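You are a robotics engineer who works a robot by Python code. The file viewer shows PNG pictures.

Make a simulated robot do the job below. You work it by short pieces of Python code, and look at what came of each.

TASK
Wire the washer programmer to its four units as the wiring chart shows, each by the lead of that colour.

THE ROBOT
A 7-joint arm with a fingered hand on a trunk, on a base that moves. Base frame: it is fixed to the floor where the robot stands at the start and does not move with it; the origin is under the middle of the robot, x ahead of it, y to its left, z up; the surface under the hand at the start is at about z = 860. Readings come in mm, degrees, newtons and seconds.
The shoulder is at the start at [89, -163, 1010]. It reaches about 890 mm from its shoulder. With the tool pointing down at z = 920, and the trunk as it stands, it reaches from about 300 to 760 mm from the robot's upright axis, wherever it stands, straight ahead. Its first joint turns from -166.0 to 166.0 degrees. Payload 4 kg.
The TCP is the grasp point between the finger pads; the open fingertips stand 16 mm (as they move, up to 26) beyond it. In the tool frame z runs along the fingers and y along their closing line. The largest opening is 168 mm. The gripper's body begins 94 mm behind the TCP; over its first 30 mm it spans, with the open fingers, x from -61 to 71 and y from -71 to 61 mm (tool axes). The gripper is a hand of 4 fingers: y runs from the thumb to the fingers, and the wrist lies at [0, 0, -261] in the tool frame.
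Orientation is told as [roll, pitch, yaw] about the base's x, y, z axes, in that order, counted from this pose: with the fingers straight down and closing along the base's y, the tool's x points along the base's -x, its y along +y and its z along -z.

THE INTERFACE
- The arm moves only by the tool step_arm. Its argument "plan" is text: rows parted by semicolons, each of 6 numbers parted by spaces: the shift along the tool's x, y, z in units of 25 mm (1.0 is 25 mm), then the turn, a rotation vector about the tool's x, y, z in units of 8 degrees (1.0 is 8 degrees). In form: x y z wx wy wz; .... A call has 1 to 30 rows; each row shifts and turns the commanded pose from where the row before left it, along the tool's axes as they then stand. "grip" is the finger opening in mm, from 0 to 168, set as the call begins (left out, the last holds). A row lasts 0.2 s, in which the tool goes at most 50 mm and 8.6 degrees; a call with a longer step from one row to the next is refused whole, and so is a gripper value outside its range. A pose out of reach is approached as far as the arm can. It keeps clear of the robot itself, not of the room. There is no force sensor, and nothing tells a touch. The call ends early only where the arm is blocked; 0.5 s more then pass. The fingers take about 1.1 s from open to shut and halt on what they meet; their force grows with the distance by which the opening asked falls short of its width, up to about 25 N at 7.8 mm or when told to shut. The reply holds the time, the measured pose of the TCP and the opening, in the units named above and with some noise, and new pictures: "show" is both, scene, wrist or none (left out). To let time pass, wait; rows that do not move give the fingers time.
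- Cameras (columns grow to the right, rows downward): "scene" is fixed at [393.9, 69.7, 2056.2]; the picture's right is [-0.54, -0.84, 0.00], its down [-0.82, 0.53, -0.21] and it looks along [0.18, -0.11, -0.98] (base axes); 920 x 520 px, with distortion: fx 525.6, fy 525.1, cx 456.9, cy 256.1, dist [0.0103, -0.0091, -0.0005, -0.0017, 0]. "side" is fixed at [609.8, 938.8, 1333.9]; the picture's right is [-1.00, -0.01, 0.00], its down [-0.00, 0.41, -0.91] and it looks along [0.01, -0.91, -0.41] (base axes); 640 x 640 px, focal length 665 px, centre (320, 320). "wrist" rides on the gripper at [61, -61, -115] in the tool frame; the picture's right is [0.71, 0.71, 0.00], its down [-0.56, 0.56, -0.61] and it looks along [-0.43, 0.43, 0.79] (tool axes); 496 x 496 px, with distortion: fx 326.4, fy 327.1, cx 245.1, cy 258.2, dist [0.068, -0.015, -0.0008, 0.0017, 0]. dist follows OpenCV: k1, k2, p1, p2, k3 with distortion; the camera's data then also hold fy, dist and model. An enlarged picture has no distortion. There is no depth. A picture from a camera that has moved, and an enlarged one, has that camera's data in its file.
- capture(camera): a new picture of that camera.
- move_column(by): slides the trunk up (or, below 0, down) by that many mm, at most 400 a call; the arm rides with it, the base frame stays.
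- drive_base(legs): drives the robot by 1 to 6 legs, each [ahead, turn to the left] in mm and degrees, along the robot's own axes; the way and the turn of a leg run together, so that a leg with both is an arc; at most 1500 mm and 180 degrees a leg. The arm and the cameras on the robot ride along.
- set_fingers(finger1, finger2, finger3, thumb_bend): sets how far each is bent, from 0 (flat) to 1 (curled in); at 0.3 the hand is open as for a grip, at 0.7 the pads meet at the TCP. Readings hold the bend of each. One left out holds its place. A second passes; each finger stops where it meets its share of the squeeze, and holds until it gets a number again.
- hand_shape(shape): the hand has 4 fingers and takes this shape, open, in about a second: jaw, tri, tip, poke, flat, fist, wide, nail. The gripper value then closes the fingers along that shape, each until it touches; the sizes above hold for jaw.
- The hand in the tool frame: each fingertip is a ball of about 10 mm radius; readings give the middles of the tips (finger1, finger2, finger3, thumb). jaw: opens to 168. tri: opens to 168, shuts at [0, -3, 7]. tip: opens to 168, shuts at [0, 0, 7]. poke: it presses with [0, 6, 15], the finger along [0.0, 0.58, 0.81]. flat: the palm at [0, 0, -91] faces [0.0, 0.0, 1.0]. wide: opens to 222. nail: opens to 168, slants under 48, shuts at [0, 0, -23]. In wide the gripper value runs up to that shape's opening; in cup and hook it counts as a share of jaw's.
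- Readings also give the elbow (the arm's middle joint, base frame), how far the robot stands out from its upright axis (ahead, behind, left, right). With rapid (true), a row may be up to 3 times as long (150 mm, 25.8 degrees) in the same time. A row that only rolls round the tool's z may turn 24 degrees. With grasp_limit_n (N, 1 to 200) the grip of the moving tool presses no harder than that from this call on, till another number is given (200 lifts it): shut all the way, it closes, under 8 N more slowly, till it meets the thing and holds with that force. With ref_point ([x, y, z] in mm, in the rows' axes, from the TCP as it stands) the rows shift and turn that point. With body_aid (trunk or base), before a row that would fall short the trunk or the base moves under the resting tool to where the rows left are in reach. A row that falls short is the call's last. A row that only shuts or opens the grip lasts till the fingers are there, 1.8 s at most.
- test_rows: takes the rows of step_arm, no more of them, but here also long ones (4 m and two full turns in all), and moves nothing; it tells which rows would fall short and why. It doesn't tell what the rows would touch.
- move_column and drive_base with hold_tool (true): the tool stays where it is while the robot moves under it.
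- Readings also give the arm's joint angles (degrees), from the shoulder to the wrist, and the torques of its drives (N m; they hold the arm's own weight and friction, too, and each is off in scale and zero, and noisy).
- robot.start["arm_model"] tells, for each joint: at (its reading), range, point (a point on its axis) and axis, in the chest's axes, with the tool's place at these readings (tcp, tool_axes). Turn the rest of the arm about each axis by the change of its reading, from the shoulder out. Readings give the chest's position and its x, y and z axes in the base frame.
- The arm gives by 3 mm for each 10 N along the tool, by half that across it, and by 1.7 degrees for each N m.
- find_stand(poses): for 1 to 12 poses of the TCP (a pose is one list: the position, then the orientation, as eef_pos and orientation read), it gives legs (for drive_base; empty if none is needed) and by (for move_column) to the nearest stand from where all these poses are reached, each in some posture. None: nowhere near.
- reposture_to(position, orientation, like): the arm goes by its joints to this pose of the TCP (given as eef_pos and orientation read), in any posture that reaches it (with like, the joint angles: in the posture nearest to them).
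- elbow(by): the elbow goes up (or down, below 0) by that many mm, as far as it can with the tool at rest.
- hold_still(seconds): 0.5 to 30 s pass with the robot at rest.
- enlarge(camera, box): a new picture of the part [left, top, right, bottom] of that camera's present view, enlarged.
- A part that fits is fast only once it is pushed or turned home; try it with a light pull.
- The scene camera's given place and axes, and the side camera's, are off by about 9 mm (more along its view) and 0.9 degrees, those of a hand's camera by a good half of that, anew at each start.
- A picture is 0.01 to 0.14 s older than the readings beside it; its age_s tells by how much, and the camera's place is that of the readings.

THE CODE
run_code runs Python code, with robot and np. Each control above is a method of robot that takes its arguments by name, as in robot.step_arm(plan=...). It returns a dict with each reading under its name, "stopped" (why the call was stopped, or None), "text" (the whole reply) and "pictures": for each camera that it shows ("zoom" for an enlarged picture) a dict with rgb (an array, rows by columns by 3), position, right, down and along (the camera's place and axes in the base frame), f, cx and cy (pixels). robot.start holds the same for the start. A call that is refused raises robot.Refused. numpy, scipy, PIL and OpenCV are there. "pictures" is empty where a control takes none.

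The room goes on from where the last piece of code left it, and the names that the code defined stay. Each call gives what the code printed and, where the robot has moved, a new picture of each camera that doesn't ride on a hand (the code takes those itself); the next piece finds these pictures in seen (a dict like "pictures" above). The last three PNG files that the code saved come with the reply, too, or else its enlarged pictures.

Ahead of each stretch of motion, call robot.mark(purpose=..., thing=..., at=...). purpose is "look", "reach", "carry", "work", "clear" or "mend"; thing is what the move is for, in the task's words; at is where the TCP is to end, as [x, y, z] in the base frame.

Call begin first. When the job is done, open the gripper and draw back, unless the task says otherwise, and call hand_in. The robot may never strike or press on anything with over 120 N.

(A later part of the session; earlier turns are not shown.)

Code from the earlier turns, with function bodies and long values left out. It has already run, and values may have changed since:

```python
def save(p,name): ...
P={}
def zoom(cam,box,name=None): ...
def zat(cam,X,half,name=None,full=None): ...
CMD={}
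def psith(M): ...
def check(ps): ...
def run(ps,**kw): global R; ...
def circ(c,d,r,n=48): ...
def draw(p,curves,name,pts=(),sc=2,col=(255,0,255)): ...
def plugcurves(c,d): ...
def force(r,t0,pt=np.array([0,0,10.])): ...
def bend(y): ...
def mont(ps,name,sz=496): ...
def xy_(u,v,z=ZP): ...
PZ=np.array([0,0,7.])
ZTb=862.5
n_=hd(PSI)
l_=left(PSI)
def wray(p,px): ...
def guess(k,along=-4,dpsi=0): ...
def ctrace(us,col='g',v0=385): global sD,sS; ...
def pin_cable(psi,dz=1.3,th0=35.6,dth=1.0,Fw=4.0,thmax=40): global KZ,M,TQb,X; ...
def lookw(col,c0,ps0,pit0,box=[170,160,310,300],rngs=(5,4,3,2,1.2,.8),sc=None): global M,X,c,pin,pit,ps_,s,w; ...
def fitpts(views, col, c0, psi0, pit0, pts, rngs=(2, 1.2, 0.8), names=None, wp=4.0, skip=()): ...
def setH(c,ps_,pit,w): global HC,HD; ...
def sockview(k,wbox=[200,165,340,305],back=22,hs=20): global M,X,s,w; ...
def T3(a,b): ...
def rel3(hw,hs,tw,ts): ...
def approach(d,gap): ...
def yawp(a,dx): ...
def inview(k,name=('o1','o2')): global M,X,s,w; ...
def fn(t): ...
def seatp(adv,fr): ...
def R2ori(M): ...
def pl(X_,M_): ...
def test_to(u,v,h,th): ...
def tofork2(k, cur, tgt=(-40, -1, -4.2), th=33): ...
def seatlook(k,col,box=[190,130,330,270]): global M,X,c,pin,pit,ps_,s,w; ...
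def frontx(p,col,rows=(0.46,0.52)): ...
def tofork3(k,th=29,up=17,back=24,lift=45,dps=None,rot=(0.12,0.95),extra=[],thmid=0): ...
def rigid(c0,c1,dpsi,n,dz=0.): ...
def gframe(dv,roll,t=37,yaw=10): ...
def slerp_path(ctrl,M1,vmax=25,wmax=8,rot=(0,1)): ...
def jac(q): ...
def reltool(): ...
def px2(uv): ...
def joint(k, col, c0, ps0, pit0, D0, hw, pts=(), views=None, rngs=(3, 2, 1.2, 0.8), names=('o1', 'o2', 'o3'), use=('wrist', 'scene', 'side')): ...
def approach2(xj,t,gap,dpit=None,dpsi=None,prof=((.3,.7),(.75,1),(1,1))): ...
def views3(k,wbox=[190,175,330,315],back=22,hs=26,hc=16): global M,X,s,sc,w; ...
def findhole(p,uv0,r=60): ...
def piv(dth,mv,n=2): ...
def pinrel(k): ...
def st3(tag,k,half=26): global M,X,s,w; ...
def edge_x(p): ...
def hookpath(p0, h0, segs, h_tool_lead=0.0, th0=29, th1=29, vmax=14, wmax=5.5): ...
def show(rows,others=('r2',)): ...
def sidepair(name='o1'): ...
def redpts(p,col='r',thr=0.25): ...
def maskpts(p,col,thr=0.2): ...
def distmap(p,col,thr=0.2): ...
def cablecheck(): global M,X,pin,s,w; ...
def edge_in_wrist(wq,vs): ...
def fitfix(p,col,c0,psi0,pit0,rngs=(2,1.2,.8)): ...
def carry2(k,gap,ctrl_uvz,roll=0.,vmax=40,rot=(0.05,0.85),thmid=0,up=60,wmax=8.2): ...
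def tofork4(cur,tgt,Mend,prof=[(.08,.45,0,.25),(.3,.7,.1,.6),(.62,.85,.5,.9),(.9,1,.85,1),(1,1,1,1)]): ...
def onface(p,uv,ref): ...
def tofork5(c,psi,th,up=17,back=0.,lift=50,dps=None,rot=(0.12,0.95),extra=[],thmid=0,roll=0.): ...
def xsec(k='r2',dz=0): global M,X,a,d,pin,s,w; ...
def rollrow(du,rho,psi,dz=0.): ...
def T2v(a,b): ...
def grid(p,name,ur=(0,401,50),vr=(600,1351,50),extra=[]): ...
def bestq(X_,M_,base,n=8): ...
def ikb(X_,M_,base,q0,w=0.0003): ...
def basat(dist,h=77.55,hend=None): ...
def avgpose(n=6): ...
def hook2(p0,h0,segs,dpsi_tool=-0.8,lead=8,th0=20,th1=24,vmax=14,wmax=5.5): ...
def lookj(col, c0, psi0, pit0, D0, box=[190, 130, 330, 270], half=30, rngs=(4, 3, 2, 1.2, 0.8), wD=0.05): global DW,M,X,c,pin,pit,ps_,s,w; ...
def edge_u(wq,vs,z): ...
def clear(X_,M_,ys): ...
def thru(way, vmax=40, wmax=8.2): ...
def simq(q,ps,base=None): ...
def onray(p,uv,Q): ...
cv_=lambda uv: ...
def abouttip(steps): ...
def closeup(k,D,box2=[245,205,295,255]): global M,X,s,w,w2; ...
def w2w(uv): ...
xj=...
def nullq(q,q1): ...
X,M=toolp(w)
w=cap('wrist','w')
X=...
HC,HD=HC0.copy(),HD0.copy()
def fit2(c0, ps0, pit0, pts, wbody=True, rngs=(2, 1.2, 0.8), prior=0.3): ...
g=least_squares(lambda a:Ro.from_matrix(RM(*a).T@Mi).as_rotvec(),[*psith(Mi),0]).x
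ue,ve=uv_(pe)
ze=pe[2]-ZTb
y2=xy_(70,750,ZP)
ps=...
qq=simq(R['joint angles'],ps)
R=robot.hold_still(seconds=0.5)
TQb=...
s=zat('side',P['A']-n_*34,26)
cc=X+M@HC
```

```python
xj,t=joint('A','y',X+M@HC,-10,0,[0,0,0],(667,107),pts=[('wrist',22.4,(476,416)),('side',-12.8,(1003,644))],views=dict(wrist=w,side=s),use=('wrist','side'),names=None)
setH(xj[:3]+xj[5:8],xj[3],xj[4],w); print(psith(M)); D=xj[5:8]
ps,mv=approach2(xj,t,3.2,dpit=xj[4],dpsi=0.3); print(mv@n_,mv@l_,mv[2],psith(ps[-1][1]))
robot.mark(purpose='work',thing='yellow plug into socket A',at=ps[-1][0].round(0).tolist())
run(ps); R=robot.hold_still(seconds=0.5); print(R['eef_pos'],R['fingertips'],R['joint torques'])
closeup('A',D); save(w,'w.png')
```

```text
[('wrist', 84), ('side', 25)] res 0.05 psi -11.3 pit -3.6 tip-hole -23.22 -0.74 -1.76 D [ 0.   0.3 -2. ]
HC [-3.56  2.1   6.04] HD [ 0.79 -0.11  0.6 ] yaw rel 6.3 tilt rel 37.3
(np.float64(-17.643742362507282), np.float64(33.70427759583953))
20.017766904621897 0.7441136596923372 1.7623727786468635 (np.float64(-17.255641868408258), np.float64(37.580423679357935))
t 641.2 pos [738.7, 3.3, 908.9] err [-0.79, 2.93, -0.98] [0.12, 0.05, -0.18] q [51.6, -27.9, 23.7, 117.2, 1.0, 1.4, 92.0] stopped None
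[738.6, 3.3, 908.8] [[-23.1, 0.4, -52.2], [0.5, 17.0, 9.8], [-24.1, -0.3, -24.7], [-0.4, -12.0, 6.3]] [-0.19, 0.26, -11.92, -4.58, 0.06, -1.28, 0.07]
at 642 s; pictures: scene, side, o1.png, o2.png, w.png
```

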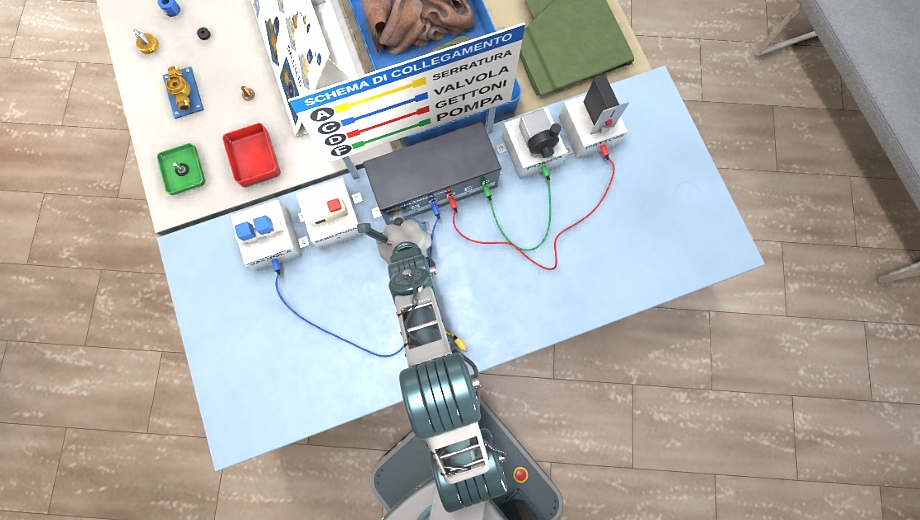

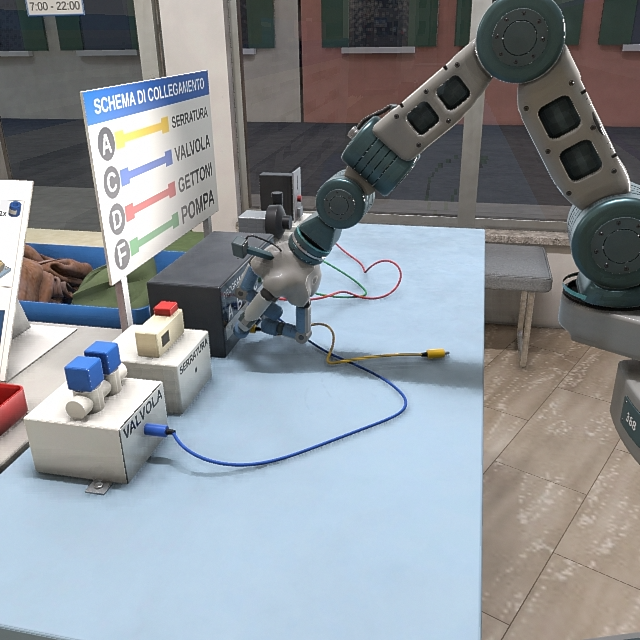

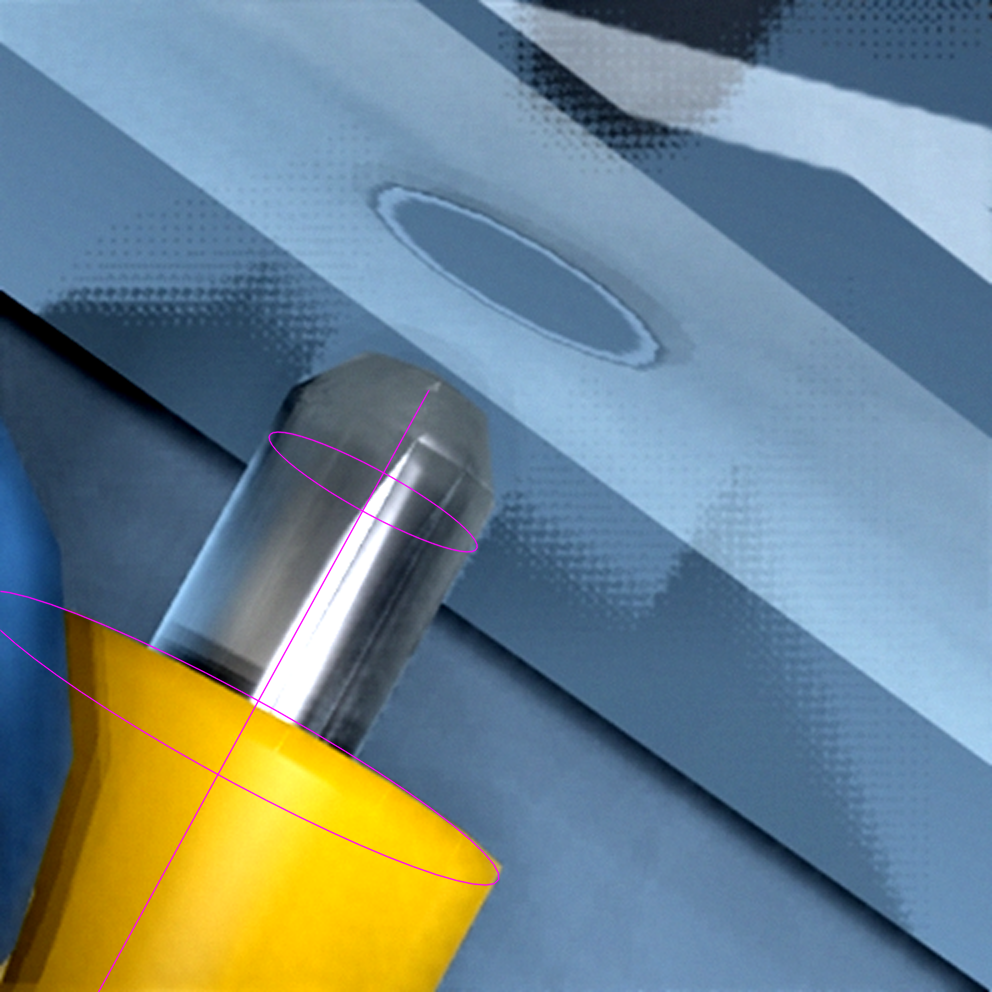

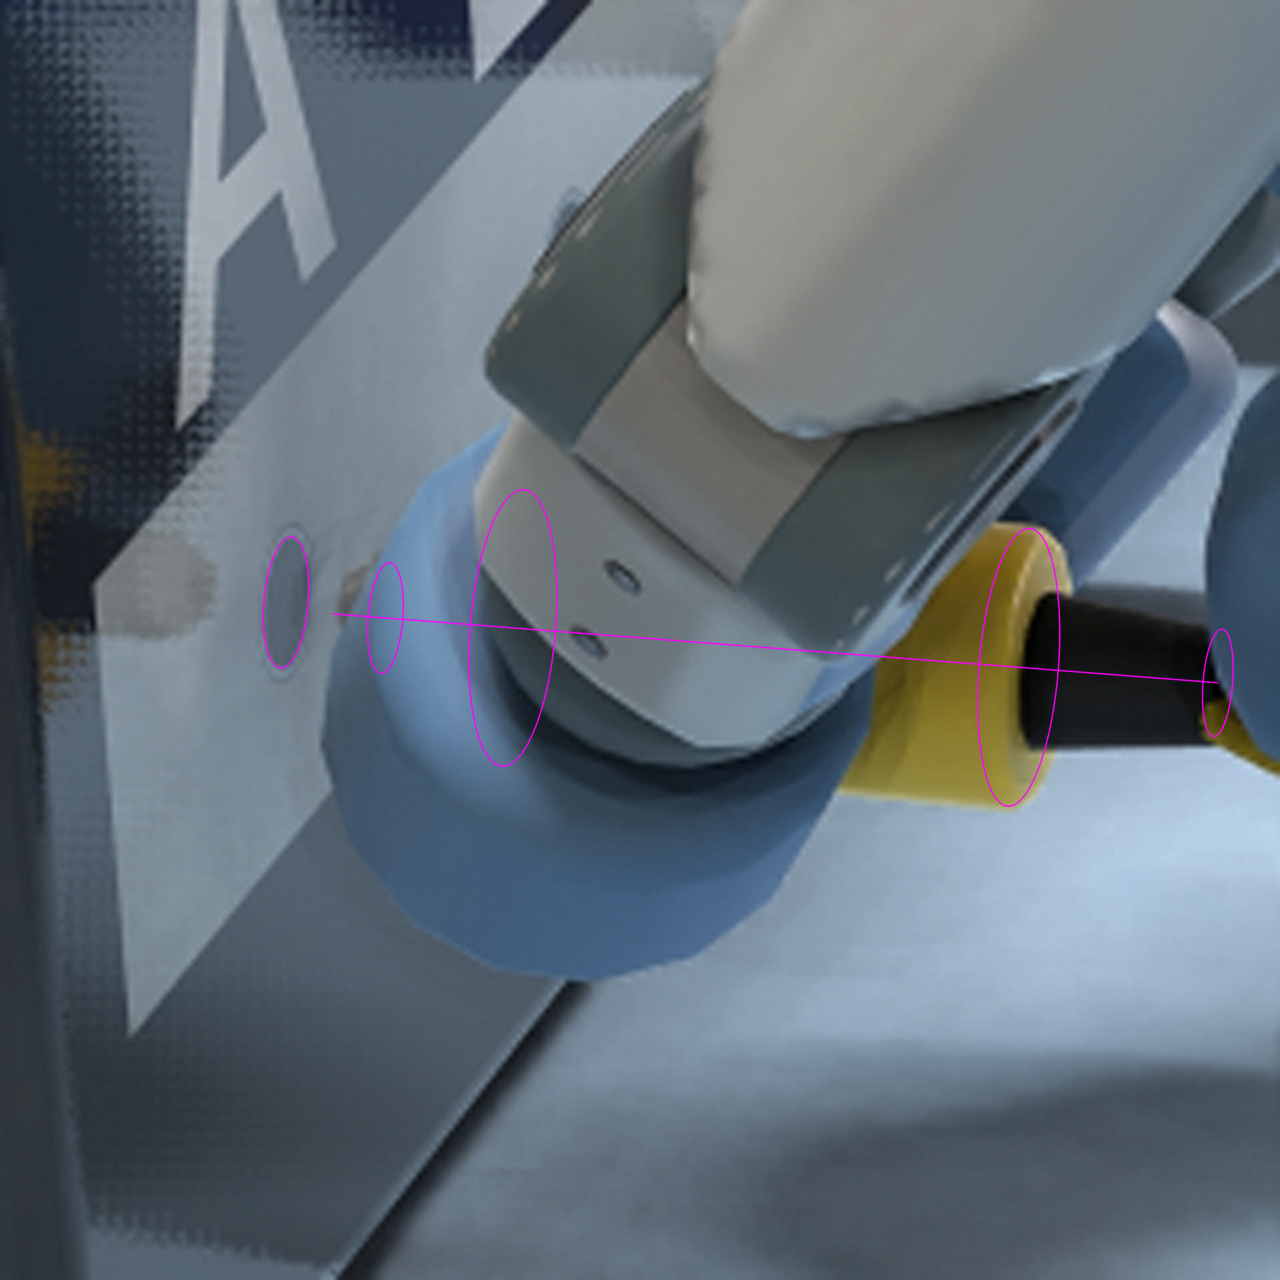

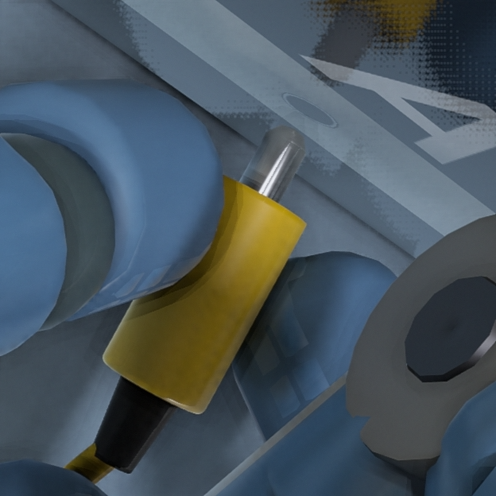

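```python
xj,t=joint('A','y',X+M@HC-D,-11,0,D,w2w((516,276)),pts=[('wrist',22.4,w2w((437,377))),('side',-12.8,(1029,666))],views=dict(wrist=w,side=s),use=('wrist','side'),names=('o1','o2'))
setH(xj[:3]+xj[5:8],xj[3],xj[4],w); print(psith(M)); D=xj[5:8]; TQb=np.array(R['joint torques'])
```

```text
[('wrist', 84), ('side', 23)] res 0.04 psi -11.6 pit -0.3 tip-hole -3.22 0.25 -0.44 D [ 0.7  0.6 -1.6]
HC [-3.4   1.92  5.76] HD [ 0.79 -0.1   0.61] yaw rel 5.9 tilt rel 37.9
(np.float64(-17.50793879924379), np.float64(37.55543248618121))
at 642 s; pictures: o1.png, o2.png
```

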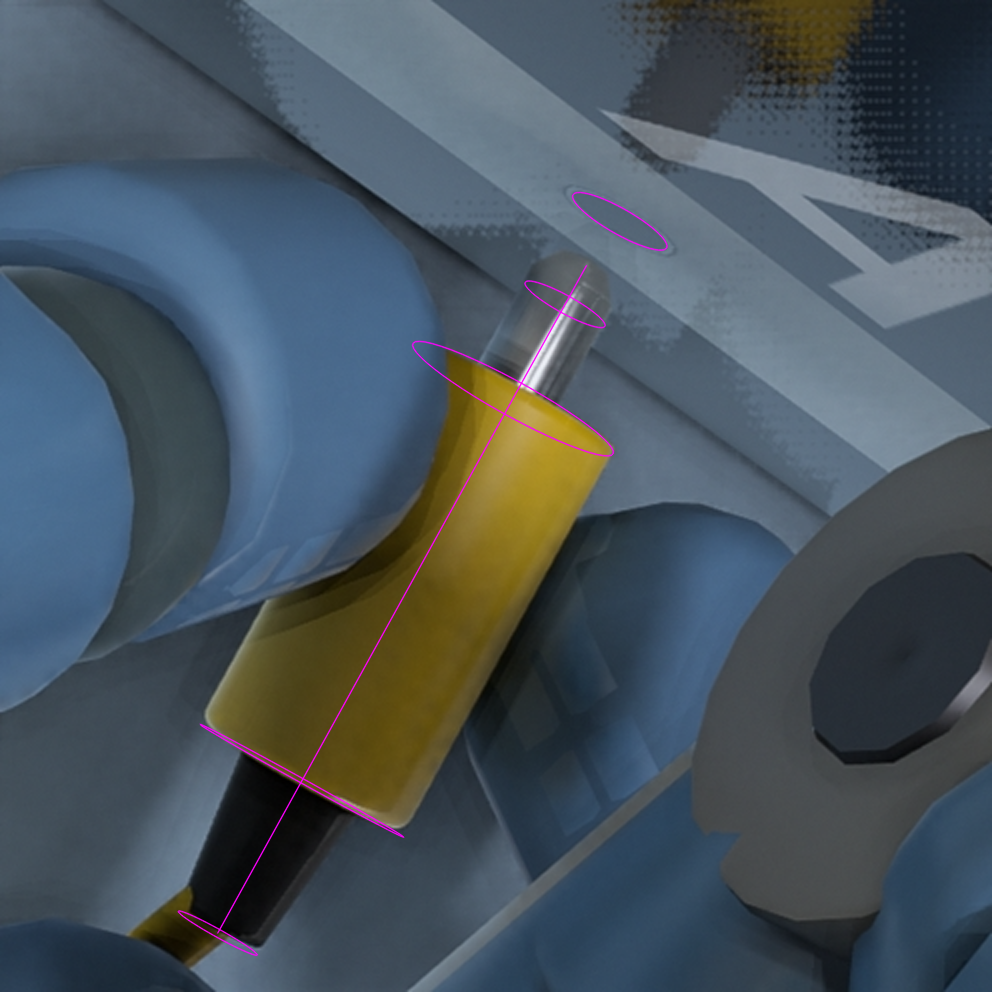

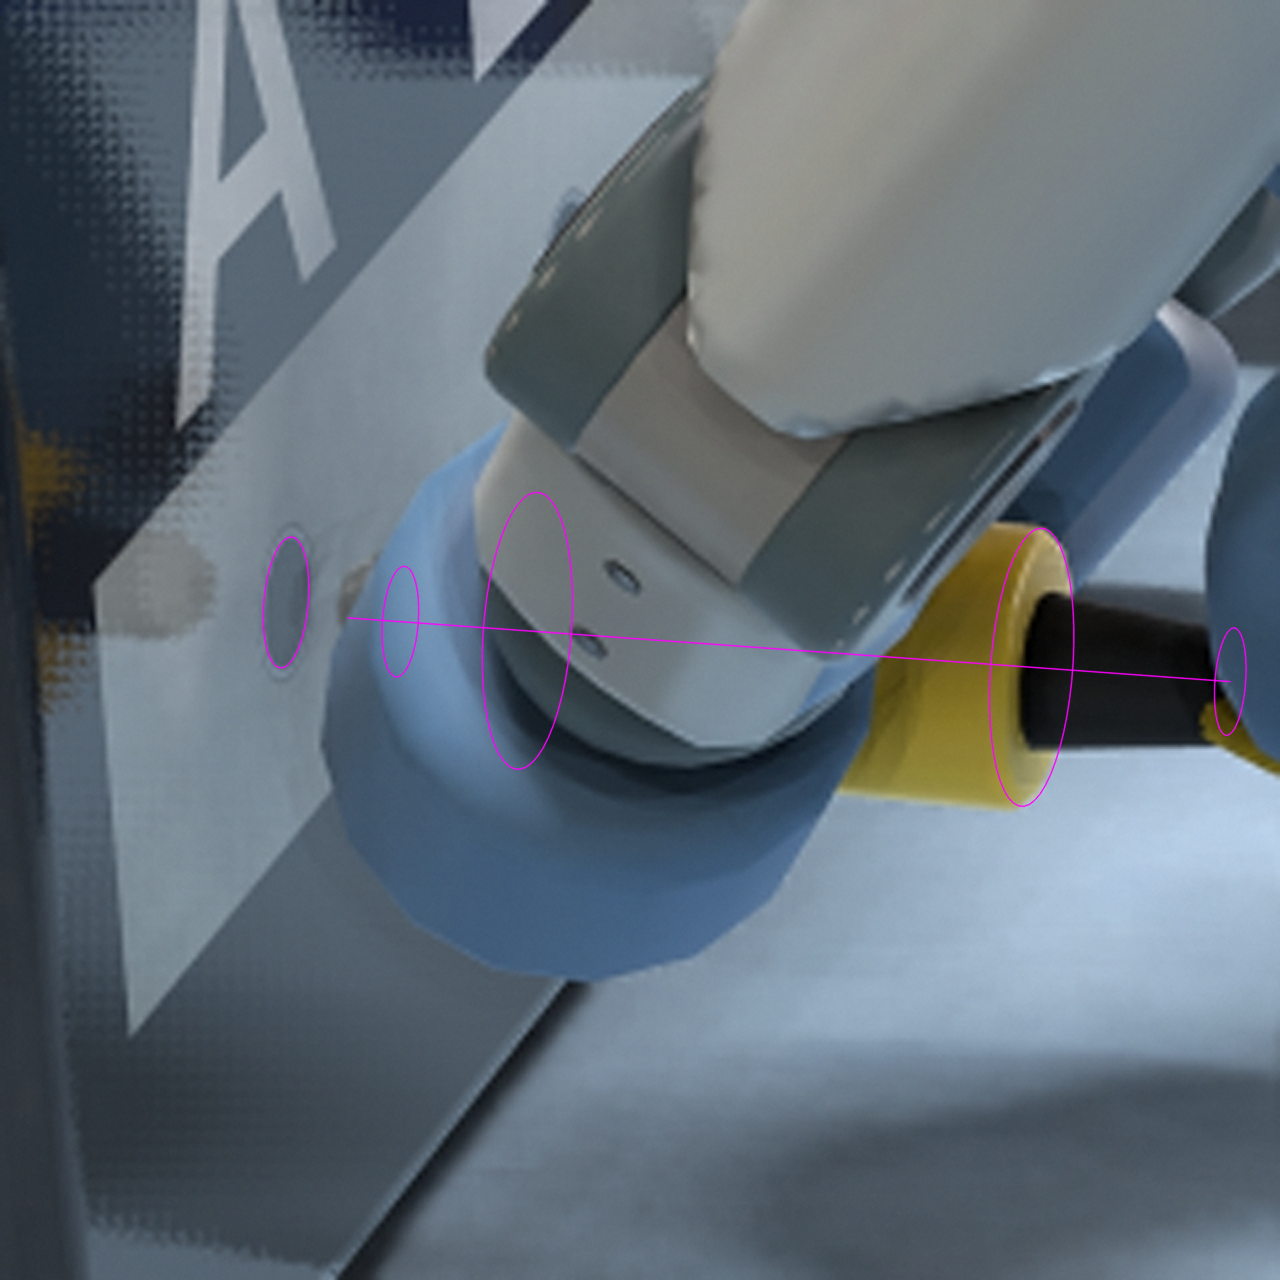

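```python
ps=abouttip([(2.2,-.25,.5,0,0),(4.5,-.25,.5,0,0),(6.8,-.25,.5,0,0),(9,-.25,.5,0,0)])
run(ps); R=robot.hold_still(seconds=0.5); print(R['eef_pos'],R['fingertips'],force(R,TQb))
closeup('A',D); save(w,'w.png')
```

```text
t 642.8 pos [746.1, 1.4, 909.0] err [-2.12, 3.21, -1.38] [0.04, 0.07, -0.24] q [51.2, -27.3, 24.9, 115.3, 1.0, 2.4, 91.9] stopped None
[746.2, 1.4, 909.0] [[-23.1, 0.4, -52.2], [0.5, 17.0, 9.8], [-24.1, -0.3, -24.7], [-0.1, -11.4, 5.9]] [-3.5 -0.1  0.6]
at 643 s; pictures: scene, side, o1.png, o2.png, w.png
```

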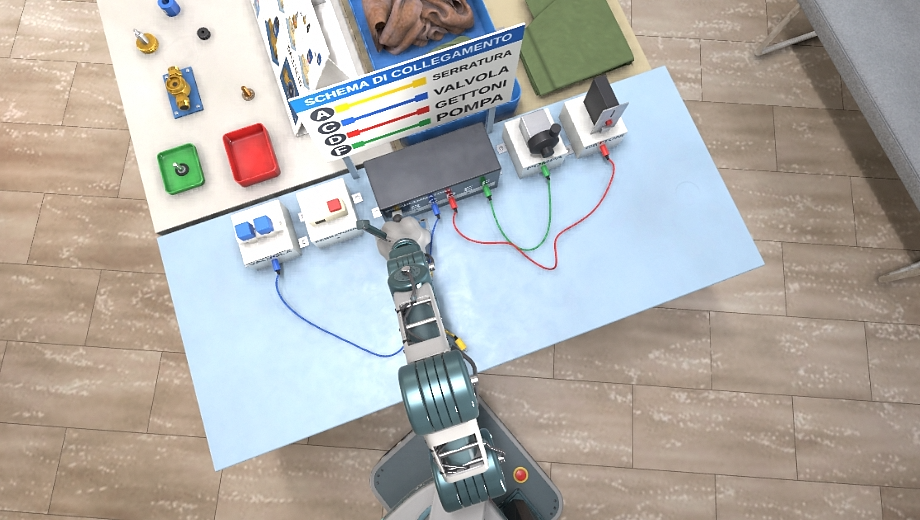

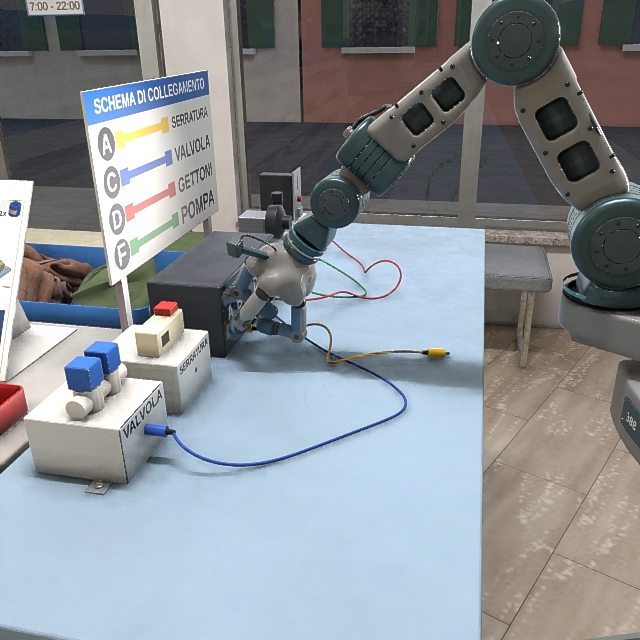

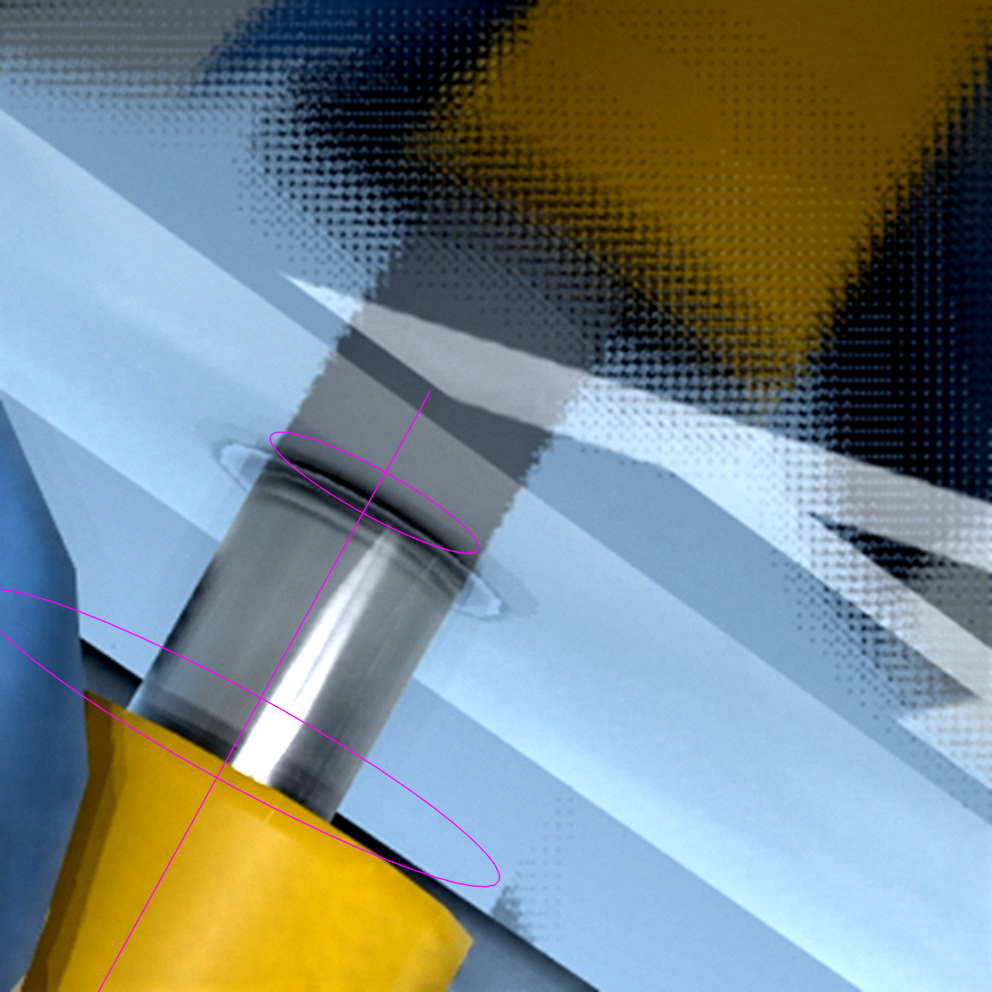

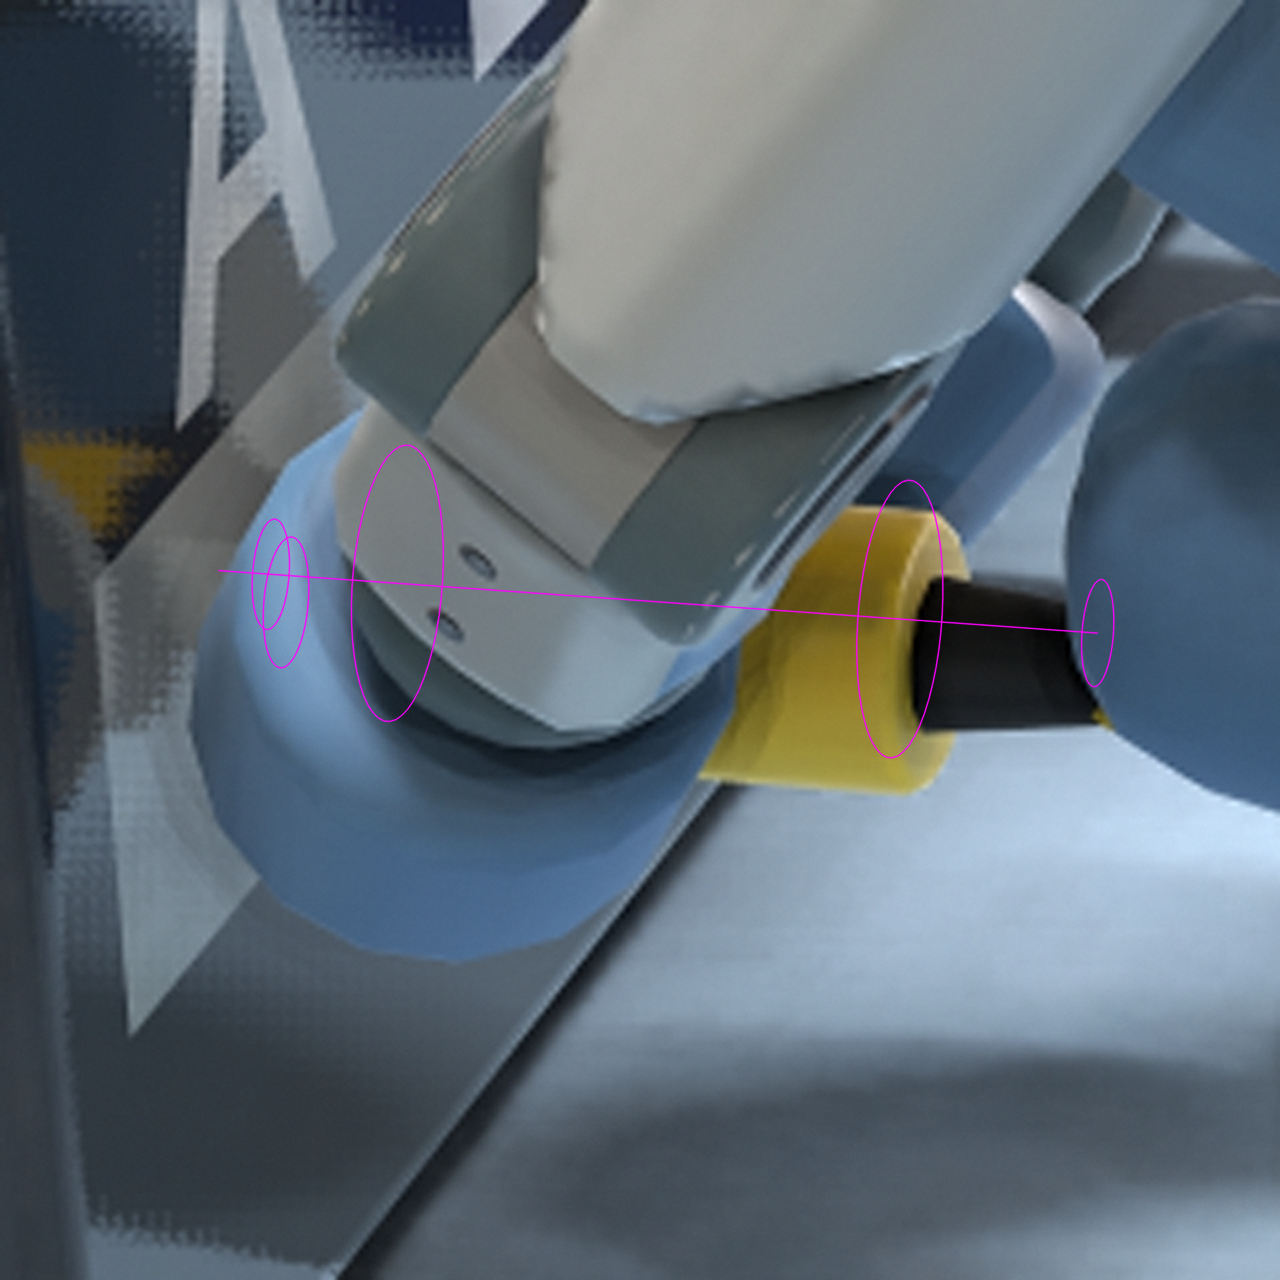

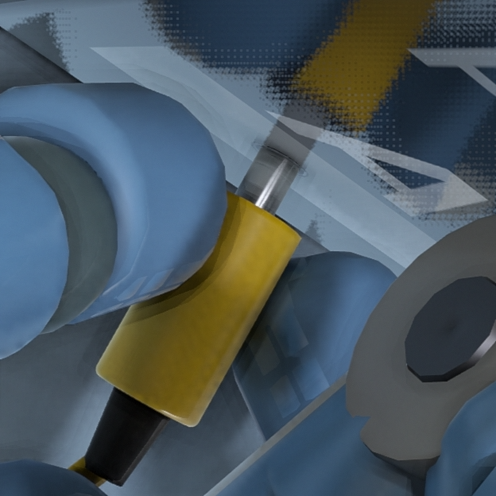

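```python
import linecache,re
ks=sorted([k for k in linecache.cache if re.fullmatch(r'code\d+',k)],key=lambda k:int(k[4:])); print(len(ks),ks[:3],ks[-3:])
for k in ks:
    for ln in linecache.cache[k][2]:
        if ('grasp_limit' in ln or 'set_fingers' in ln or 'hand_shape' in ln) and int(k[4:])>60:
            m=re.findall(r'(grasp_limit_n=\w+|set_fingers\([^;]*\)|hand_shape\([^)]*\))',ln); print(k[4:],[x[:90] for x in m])
```

```text
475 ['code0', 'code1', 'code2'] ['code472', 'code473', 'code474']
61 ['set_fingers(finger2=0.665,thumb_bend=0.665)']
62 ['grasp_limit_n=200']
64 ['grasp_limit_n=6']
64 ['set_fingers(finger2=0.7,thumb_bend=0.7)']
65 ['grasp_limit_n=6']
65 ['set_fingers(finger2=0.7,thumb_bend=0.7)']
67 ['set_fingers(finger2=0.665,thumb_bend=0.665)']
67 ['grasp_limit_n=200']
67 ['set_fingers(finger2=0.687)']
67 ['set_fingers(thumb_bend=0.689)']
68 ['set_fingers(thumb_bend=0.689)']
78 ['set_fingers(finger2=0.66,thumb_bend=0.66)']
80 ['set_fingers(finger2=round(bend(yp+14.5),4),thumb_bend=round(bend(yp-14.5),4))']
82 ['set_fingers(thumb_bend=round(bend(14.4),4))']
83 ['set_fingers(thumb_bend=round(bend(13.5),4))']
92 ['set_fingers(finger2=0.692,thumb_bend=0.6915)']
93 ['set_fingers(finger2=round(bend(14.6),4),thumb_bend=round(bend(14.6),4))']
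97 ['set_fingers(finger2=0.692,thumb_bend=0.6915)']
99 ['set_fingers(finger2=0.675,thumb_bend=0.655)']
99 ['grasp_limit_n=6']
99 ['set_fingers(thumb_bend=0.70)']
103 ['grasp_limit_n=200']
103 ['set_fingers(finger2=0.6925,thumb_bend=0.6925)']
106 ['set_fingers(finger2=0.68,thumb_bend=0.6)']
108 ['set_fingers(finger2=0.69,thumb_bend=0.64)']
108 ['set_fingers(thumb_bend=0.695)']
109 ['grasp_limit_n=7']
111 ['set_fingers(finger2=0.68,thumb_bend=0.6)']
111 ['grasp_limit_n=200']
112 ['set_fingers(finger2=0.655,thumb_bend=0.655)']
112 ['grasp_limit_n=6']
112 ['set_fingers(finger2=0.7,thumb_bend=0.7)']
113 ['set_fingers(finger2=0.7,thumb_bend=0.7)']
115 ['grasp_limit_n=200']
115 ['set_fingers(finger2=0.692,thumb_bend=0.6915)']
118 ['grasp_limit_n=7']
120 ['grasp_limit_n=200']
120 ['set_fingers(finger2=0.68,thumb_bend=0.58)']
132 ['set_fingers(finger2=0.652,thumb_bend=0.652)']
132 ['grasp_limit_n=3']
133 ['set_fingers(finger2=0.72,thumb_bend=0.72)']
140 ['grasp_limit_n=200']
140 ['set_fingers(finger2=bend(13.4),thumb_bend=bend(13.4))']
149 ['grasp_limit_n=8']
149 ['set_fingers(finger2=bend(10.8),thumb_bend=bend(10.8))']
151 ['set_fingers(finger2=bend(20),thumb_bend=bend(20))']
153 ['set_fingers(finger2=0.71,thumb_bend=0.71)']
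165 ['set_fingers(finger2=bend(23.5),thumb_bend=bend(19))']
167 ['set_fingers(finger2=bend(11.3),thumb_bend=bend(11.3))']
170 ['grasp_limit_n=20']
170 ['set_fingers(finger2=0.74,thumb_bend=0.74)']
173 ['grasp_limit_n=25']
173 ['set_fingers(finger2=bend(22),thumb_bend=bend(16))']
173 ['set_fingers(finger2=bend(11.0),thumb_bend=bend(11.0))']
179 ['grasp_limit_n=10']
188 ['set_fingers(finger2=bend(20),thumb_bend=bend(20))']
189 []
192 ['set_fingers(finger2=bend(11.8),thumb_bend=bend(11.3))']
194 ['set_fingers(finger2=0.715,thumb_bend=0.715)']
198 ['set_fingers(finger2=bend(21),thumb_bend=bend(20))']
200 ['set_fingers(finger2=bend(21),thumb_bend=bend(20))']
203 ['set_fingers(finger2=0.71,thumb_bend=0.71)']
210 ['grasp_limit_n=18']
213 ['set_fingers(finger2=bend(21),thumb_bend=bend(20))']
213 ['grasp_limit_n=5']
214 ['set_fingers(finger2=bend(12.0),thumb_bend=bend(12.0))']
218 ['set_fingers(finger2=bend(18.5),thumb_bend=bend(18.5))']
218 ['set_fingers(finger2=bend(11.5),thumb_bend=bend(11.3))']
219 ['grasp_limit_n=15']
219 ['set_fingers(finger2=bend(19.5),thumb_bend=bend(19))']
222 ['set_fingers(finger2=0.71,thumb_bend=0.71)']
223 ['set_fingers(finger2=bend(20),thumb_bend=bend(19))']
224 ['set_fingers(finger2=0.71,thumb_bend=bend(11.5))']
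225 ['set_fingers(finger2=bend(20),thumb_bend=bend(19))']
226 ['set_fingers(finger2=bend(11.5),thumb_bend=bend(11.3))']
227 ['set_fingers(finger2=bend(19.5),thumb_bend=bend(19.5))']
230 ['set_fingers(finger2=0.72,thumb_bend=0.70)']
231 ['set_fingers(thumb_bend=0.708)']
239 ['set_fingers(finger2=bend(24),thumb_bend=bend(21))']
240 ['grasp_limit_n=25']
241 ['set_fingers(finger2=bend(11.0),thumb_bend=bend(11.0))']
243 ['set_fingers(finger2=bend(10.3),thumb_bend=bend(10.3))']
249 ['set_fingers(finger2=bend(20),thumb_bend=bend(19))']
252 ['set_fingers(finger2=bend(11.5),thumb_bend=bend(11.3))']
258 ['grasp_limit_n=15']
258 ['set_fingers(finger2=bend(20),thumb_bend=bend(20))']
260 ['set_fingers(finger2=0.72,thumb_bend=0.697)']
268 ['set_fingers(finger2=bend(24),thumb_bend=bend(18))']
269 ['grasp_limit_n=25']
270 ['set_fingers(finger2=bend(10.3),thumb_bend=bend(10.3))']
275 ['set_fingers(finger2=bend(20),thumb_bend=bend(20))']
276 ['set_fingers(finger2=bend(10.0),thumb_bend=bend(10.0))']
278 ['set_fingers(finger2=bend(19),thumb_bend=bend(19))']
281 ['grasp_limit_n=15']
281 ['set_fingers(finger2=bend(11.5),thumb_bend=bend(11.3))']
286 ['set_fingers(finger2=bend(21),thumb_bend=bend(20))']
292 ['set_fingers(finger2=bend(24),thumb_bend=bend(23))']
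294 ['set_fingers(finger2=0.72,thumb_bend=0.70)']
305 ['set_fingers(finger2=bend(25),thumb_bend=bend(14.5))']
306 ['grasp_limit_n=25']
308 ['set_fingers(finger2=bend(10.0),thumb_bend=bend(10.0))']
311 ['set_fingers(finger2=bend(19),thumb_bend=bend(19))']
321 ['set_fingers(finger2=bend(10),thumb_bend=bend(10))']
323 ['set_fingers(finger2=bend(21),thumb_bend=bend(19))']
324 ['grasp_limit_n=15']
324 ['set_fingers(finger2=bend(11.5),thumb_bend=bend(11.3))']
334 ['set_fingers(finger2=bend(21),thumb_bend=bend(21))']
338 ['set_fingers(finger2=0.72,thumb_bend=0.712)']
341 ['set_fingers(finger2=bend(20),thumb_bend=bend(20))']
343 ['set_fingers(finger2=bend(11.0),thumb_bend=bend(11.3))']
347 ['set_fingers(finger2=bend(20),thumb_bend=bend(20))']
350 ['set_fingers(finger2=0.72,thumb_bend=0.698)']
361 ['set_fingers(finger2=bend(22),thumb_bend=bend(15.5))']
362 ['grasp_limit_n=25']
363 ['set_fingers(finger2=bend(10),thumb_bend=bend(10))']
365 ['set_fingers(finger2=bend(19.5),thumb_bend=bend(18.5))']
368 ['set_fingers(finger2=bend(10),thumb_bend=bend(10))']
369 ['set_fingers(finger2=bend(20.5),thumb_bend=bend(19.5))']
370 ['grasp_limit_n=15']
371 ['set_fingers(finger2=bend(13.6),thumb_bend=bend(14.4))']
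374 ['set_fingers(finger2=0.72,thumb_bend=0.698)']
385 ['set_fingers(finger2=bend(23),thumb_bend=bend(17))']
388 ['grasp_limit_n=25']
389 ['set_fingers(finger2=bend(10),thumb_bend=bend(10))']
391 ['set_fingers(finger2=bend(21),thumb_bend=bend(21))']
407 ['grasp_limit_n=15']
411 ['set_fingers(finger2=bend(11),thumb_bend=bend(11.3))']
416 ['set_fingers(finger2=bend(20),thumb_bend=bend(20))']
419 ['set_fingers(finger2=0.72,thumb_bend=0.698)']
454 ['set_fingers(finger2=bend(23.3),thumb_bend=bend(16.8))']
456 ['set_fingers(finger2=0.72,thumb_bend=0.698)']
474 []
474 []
at 643 s; pictures: none, as the robot has not moved
```

```python
print([ (y,bend(y)) for y in (10,11,12,17)],R['bend'])
xj,t=joint('A','y',X+M@(HC-HD*1.7)-D,-12,0,D,w2w((361,531)),pts=[('side',-12.8,(921,651))],views=dict(wrist=w,side=s),use=('wrist','side'),names=('o1','o2'))
setH(xj[:3]+xj[5:8],xj[3],xj[4],w); print(psith(M)); r_=PZ-HC; print('ahead %.1f above %.1f'%(r_@HD,np.cross(HD,[0,1,0])@r_))
```

```text
[(10, 0.6976744186046511), (11, 0.6930232558139534), (12, 0.6883720930232557), (17, 0.6651162790697674)] [1.0, 0.65, 0.71, 0.68]
[('wrist', 83), ('side', 29)] res 0.05 psi -13.0 pit -1.4 tip-hole 2.20 -0.59 -0.82 D [ 0.5 -0.3  0.2]
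HC [-4.39  1.97  4.44] HD [ 0.78 -0.08  0.63] yaw rel 4.5 tilt rel 39.0
(np.float64(-17.552407033327686), np.float64(37.48570728504553))
ahead 5.2 above -0.8
at 643 s; pictures: o1.png, o2.png
```

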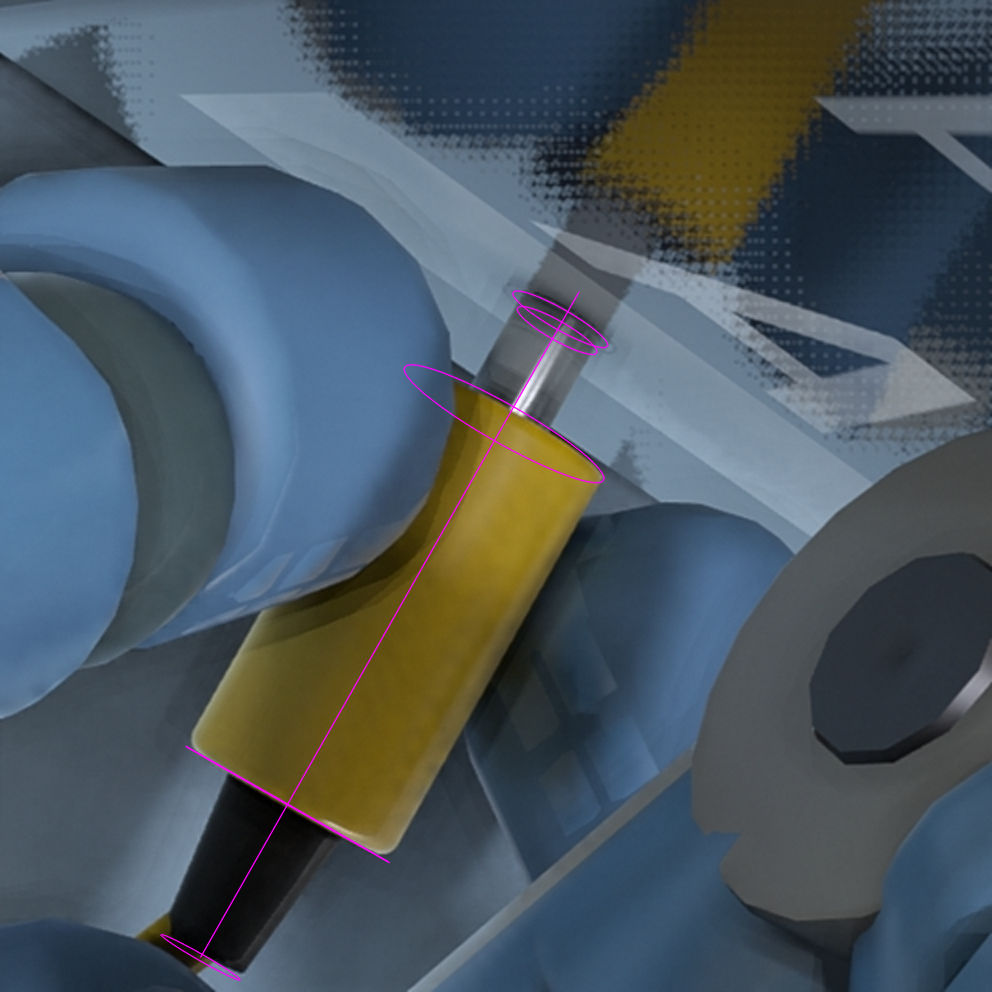

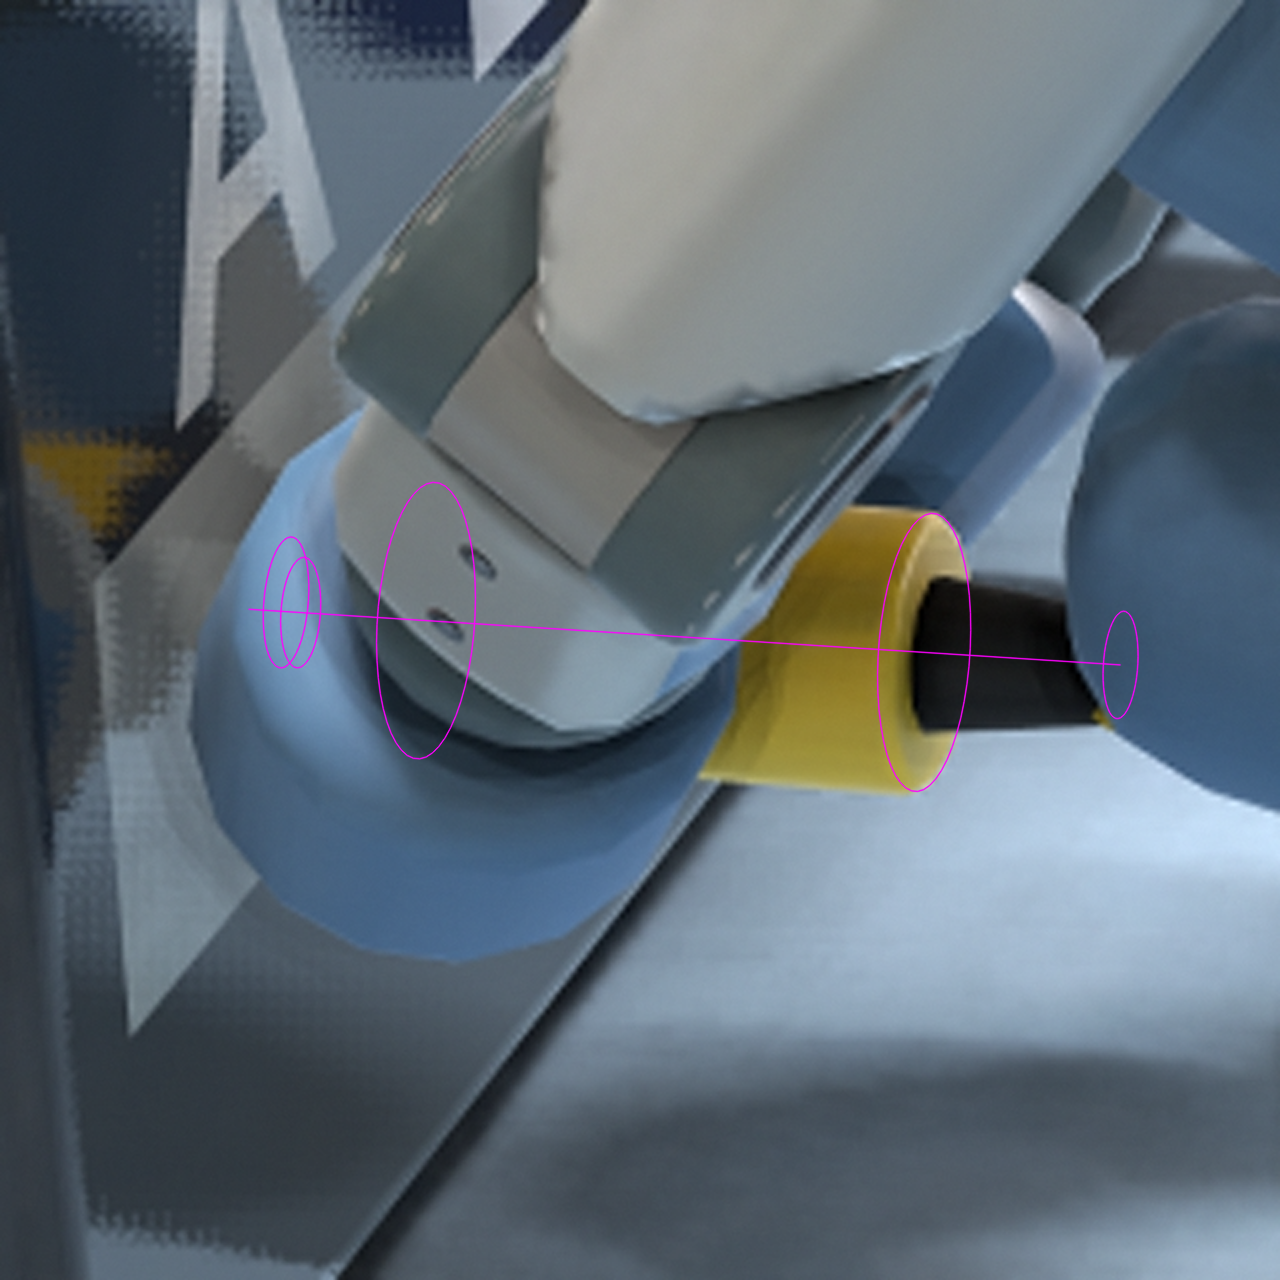

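```python
seq=[];seqs=[]; st3('now','A',20); wA=zoom('wrist',[235,205,305,275])
run([(CMD['X']-n_*1.5,CMD['M'])]); print(force(R,TQb),R['fingertips'][1::2])
R=robot.set_fingers(finger2=0.72,thumb_bend=0.705); st3('tight','A',20); wB=zoom('wrist',[235,205,305,275])
mont([wA,wB],'o1',800); mont(seqs[-2:],'o2',800)
```

```text
now 643.4 pinch rel socket (wrist frame) -14.0 1.0 0.6 [0.5, 17.0, 9.8] [-0.1, -11.4, 5.9] [-3.5 -0.1  0.6]
t 643.6 pos [746.1, 1.5, 909.0] err [-0.66, 2.99, -1.38] [0.04, 0.07, -0.24] q [51.2, -27.3, 24.8, 115.4, 1.0, 2.3, 92.0] stopped None
[-2.4 -0.6  0.5] [[0.5, 17.0, 9.8], [-0.1, -11.4, 5.9]]
tight 645.0 pinch rel socket (wrist frame) -14.6 4.1 2.2 [-0.3, 19.0, 8.9] [0.1, -9.0, 7.8] [-1.3  2.6  0.4]
at 645 s; pictures: scene, side, o1.png, o2.png
```

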